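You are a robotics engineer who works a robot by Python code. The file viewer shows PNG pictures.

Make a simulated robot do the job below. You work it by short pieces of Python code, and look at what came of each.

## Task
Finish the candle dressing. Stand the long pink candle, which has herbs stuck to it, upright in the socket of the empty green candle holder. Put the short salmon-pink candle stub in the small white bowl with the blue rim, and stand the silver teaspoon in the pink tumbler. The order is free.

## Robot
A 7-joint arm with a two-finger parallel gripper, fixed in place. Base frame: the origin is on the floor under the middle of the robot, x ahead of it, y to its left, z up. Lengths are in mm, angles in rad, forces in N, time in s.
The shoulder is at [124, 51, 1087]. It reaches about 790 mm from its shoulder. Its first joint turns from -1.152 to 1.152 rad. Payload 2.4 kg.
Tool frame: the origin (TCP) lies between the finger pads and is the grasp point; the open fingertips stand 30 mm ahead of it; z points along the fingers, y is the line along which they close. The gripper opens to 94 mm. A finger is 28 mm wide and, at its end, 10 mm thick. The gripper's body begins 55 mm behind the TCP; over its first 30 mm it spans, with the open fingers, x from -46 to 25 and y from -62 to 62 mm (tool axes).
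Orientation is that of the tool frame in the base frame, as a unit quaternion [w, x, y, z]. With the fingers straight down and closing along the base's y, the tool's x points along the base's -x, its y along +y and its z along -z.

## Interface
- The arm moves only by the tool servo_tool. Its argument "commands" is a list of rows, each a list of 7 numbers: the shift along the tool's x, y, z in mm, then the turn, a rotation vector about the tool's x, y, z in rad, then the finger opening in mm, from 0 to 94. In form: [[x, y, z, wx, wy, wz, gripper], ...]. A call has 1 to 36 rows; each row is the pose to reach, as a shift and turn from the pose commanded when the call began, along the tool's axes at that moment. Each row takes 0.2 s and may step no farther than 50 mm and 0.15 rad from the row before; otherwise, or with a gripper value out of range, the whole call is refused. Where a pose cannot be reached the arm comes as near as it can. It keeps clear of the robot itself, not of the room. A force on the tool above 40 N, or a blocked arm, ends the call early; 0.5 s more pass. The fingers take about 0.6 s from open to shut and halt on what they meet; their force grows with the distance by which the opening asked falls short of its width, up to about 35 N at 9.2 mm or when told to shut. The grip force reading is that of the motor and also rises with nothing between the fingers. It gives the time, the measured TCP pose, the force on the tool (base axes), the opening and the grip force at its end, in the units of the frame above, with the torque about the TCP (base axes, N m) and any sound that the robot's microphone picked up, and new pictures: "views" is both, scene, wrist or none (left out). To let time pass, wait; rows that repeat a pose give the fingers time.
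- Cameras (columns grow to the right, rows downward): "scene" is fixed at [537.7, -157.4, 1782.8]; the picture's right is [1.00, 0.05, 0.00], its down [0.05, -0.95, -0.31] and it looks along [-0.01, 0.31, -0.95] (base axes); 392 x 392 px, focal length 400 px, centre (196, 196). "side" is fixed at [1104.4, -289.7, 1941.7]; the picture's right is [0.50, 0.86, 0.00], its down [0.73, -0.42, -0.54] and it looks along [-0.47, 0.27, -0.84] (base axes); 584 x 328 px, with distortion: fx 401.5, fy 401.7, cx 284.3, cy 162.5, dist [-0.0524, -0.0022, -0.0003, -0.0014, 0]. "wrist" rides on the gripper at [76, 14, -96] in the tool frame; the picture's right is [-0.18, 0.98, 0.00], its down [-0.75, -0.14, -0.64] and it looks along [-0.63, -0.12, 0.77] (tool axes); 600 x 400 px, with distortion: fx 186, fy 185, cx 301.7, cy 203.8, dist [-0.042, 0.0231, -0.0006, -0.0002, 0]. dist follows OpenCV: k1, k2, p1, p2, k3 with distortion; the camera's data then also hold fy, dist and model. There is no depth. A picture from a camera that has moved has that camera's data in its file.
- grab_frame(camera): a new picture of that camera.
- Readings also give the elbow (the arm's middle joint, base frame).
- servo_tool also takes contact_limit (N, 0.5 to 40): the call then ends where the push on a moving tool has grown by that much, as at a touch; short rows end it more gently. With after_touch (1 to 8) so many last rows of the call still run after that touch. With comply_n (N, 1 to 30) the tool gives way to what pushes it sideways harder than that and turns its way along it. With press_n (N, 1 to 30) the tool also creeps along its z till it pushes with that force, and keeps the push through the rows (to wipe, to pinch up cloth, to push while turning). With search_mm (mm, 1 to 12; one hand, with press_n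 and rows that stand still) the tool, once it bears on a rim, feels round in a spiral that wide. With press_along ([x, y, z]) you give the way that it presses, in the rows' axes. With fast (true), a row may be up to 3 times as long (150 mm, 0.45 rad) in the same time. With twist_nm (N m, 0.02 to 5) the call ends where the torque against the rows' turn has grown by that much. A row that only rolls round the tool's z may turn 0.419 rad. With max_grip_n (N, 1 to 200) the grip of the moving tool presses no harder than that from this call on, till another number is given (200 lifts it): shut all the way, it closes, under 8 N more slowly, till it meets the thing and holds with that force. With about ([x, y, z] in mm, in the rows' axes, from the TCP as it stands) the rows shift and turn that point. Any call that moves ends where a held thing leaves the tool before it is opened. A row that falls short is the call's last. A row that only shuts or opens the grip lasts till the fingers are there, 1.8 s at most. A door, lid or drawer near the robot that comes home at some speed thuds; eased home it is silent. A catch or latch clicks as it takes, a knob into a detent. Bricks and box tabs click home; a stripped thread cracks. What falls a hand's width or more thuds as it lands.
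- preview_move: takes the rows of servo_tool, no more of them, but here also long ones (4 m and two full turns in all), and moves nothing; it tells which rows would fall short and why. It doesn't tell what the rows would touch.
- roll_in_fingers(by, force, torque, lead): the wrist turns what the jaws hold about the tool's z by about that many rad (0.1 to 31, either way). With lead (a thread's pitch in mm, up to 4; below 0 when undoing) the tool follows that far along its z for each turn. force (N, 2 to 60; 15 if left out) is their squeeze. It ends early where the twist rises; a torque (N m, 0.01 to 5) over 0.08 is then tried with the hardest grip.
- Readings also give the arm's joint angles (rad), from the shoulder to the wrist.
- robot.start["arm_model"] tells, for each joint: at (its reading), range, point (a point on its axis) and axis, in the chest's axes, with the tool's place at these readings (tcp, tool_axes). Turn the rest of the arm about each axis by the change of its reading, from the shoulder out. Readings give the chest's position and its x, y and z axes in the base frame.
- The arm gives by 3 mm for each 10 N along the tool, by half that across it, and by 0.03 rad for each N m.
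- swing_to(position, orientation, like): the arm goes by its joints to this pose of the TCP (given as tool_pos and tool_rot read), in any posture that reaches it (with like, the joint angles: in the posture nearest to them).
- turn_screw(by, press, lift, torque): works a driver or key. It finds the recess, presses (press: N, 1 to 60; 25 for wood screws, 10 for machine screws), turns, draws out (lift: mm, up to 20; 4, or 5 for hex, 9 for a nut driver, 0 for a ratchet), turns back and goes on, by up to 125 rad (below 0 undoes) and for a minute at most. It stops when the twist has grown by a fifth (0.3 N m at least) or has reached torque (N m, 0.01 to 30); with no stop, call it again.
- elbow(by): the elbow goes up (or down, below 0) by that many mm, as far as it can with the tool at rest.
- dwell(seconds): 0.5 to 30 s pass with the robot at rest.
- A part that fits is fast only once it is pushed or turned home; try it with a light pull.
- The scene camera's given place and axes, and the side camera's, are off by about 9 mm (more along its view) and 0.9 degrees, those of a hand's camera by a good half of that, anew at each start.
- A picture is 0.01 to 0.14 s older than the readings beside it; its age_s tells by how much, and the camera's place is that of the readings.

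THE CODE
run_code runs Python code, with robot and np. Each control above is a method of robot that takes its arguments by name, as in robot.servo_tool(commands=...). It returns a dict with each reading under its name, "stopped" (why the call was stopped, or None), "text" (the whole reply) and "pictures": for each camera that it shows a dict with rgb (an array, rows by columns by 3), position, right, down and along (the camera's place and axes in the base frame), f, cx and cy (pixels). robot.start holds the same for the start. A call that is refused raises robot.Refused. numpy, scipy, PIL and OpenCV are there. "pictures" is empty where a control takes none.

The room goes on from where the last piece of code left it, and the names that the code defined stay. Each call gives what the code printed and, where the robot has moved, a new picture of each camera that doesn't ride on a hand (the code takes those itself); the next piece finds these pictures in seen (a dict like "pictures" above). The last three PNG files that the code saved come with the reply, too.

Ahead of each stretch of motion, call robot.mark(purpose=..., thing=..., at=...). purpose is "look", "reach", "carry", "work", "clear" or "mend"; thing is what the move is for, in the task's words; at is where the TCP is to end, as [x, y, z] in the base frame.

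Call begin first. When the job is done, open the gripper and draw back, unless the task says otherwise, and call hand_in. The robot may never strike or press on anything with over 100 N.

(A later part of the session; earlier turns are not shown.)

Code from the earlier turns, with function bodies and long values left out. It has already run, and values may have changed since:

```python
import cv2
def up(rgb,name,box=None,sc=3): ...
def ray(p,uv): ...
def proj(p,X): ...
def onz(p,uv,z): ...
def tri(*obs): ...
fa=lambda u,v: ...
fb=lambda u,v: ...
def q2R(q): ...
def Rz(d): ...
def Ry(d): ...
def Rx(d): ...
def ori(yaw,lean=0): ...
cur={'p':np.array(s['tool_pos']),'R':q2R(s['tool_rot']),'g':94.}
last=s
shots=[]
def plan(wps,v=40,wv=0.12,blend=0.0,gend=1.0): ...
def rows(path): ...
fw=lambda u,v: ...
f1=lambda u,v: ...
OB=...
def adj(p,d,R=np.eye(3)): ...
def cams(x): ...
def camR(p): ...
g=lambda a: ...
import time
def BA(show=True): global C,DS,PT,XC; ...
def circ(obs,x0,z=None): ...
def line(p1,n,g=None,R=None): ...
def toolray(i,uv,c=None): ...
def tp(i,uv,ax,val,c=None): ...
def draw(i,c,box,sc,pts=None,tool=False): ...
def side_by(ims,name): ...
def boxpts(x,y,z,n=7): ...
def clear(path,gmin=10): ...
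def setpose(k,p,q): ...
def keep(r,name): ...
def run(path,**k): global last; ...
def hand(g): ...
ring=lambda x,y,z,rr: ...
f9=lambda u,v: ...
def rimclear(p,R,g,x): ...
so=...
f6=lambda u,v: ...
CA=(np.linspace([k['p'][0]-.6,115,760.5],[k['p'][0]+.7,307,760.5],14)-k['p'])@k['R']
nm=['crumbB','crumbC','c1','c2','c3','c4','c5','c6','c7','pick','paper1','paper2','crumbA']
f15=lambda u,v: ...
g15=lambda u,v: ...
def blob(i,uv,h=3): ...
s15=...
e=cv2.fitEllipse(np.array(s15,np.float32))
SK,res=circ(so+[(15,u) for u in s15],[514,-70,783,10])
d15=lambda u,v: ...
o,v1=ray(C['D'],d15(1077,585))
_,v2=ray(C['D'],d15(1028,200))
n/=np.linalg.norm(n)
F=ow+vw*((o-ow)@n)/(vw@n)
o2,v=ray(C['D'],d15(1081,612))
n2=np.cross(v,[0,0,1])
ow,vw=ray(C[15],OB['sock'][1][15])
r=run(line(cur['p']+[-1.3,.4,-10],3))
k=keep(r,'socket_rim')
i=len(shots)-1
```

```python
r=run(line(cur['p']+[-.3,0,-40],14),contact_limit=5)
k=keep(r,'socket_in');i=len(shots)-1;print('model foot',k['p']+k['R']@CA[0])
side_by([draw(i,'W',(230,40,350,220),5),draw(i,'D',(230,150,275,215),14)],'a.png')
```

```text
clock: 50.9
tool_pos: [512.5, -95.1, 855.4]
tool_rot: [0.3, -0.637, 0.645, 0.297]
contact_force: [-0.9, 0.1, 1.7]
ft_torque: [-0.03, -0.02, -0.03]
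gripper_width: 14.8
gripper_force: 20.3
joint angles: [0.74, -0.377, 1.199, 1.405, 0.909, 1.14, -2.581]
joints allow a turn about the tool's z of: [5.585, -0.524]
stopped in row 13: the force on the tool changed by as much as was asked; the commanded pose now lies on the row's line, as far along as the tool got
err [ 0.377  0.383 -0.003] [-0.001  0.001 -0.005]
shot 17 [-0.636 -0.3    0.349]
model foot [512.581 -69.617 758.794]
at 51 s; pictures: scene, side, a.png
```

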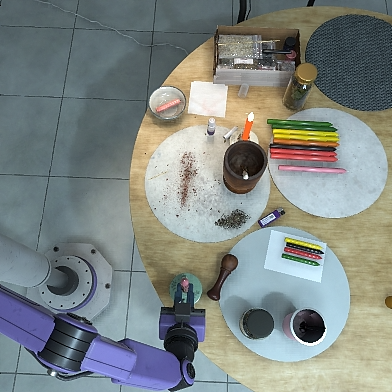

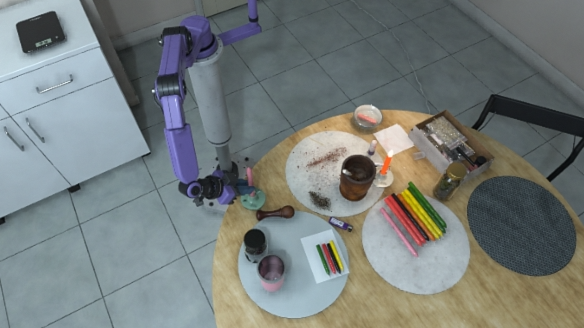

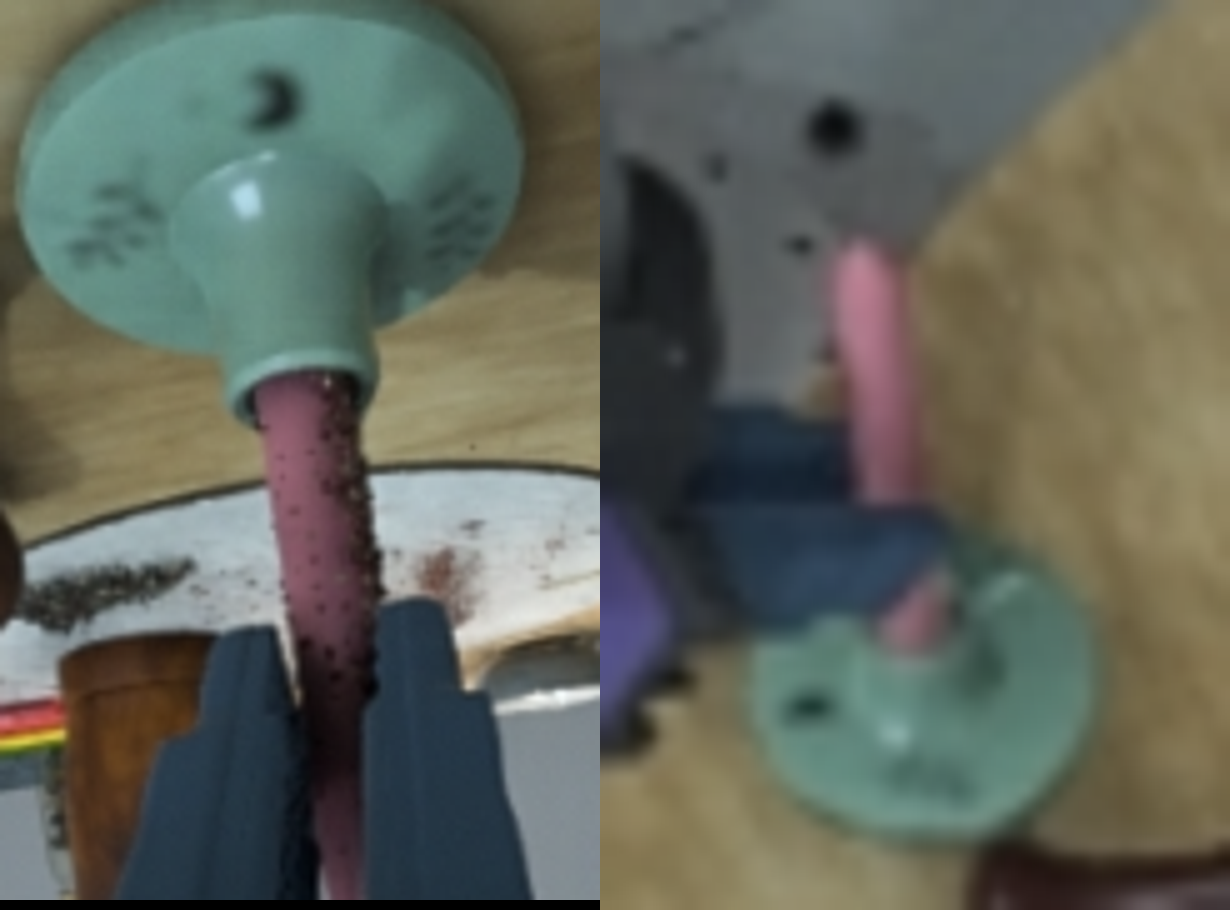

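```python
HELD=np.zeros((0,3));pb=cur['p']+[-10,-110,85]
path=plan([(cur['p']+[0,-45,28],cur['R'],80),(pb,cur['R'],94)],v=25,blend=.6)
print(clear(path));t=robot.preview_move(commands=rows(path))['text'];print(t)
robot.mark(purpose='clear',thing='long pink candle',at=[round(float(v)) for v in pb])
r=run([(cur['p'],cur['R'],g) for g in(20.,35.,55.)])
if t.startswith('every'):
    r=run(plan([(cur['p']+[0,-45,28],cur['R'],80),(pb,cur['R'],94)],v=25,blend=.6))
time.sleep(2)
k=keep(r,'end');i=len(shots)-1
up(k['wrist']['rgb'],'w.png',(50,0,550,270),3)
side_by([draw(0,'S',(120,20,392,380),2.7),draw(i,'S',(120,20,392,380),2.7)],'a.png')
draw(i,'D',(200,90,480,328),4).save('b.png')
```

```text
{'mortar': (276.5, 0), 'lit': (414.9, 0), 'bottle': (430.4, 0), 'jar': (80.3, 3), 'tumb': (181.2, 3), 'holder': (43.8, 0), 'herbjar': (555.6, 0), 'bowl': (470.7, 0), 'mspoon': (275.5, 0), 'table': (76.8, 0)}
every row is in reach
clock: 52.3
tool_pos: [512.8, -95.1, 855.4]
tool_rot: [0.298, -0.639, 0.643, 0.298]
contact_force: [-0.1, 1.0, 1.0]
mean force: [0.18, -0.08, 0.04]
ft_torque: [0.01, 0.01, 0.03]
gripper_width: 54.7
gripper_force: 0.1
joint angles: [0.738, -0.377, 1.201, 1.398, 0.902, 1.145, -2.58]
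joints allow a turn about the tool's z of: [5.585, -0.524]
err [ 0.677  0.383 -0.003] [-0.002  0.002  0.002]
clock: 54.2
tool_pos: [503.9, -206.3, 942.8]
tool_rot: [0.298, -0.64, 0.643, 0.297]
contact_force: [-0.2, 0.2, 0.6]
ft_torque: [-0.03, -0.01, 0.02]
gripper_width: 93.3
gripper_force: 0.0
joint angles: [0.824, -0.262, 1.086, 1.225, 0.712, 1.431, -2.456]
joints allow a turn about the tool's z of: [5.411, -0.524]
err [ 1.777 -0.817  2.397] [-0.004  0.001  0.003]
shot 18 [-0.872 -0.198  0.465]
at 54 s; pictures: scene, side, w.png, a.png, b.png
```

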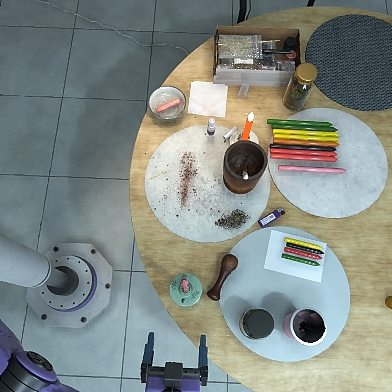

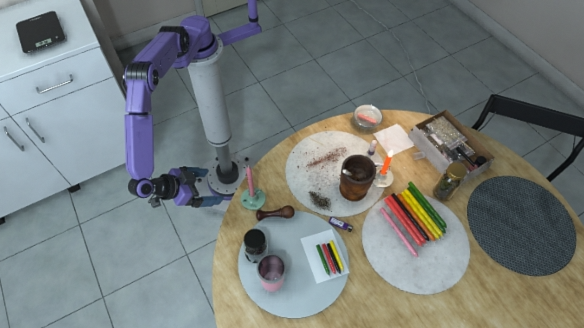

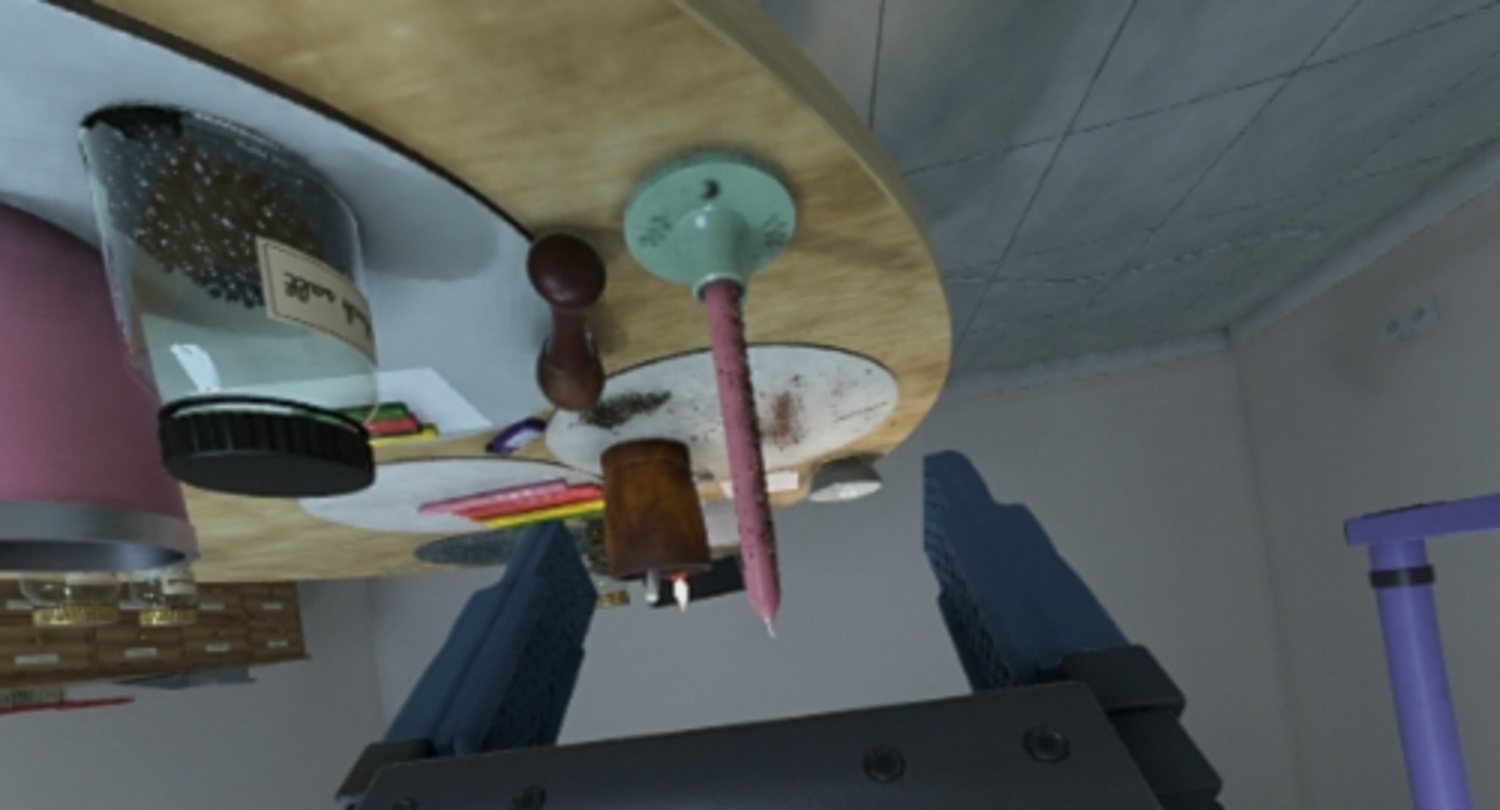

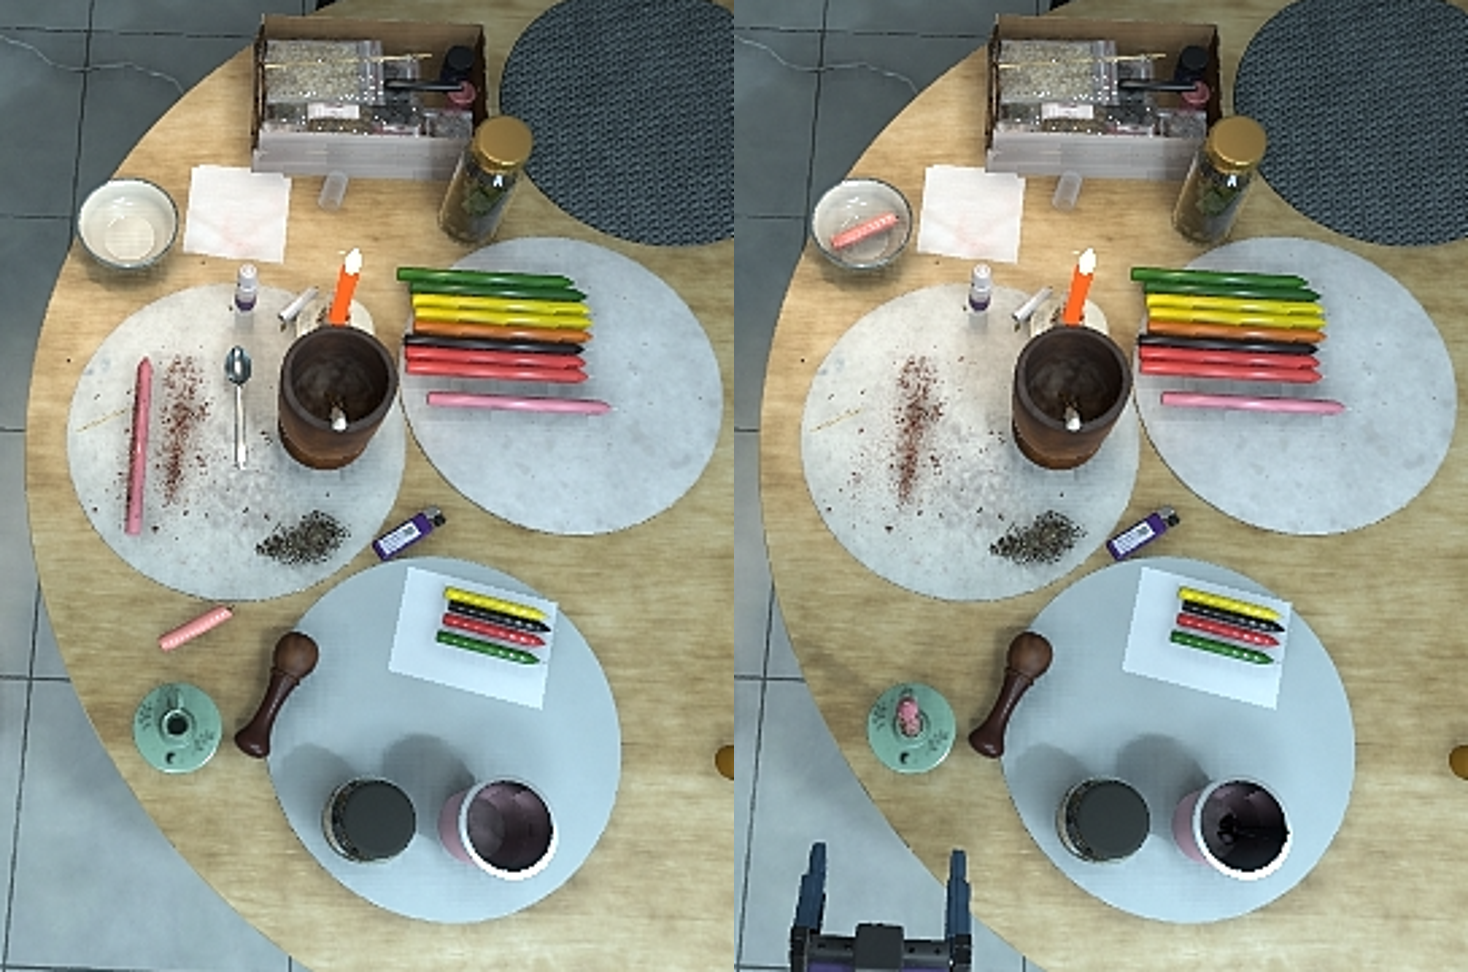

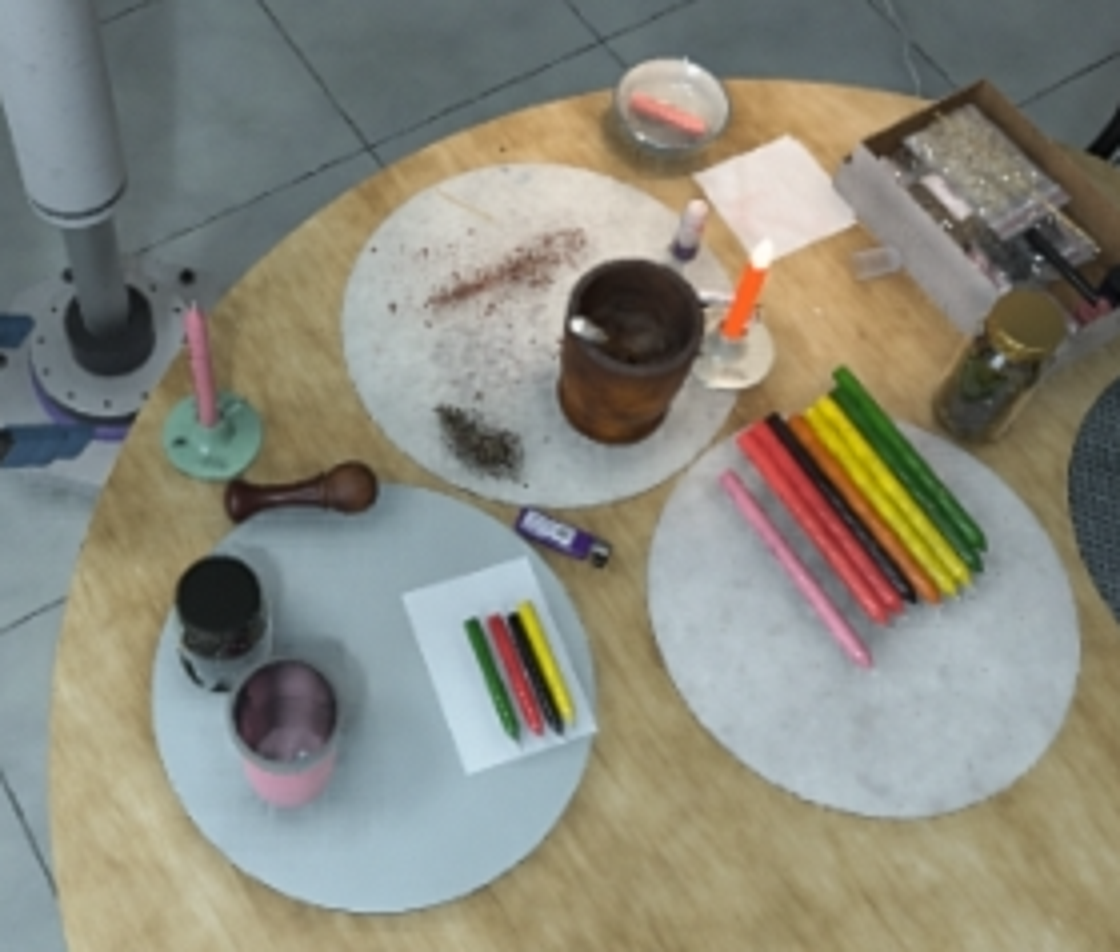

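```python
time.sleep(2.5)
k=keep(last,'end2');i=len(shots)-1
T,e=tri((C[18],f1(768,622)),(C['D'],fb(195,308)));d=T-SK[:3];print(T,e,'lean deg',np.degrees(np.arctan2(np.hypot(*d[:2]),d[2])))
side_by([draw(i,'S',(275,295,340,360),8),draw(i,'D',(250,248,295,298),10),draw(i,'W',(0,30,330,230),2.5,[T])],'a.png')
```

```text
shot 19 [-0.872 -0.198  0.465]
[513.105 -70.33  949.787] [0.5, 0.5] lean deg 0.22465220246864287
at 54 s; pictures: a.png
```

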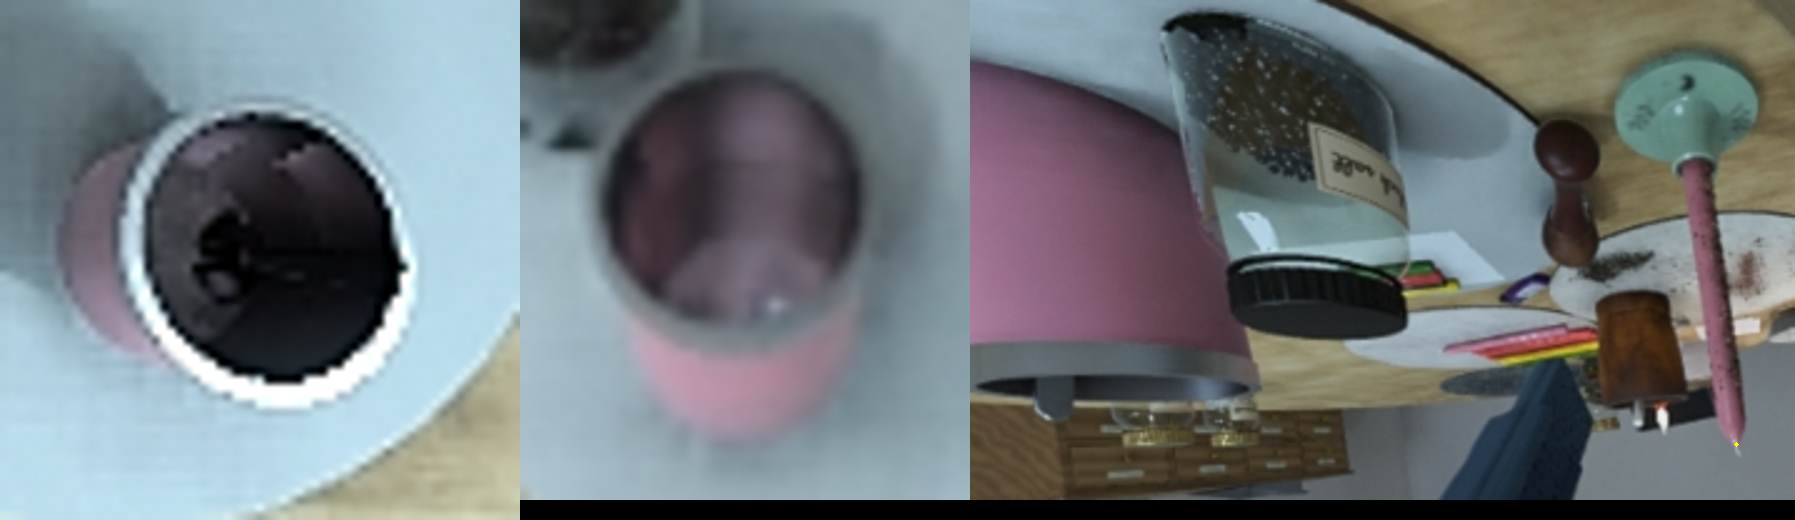

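Request:
hand_in()

```text
Handed in.
```

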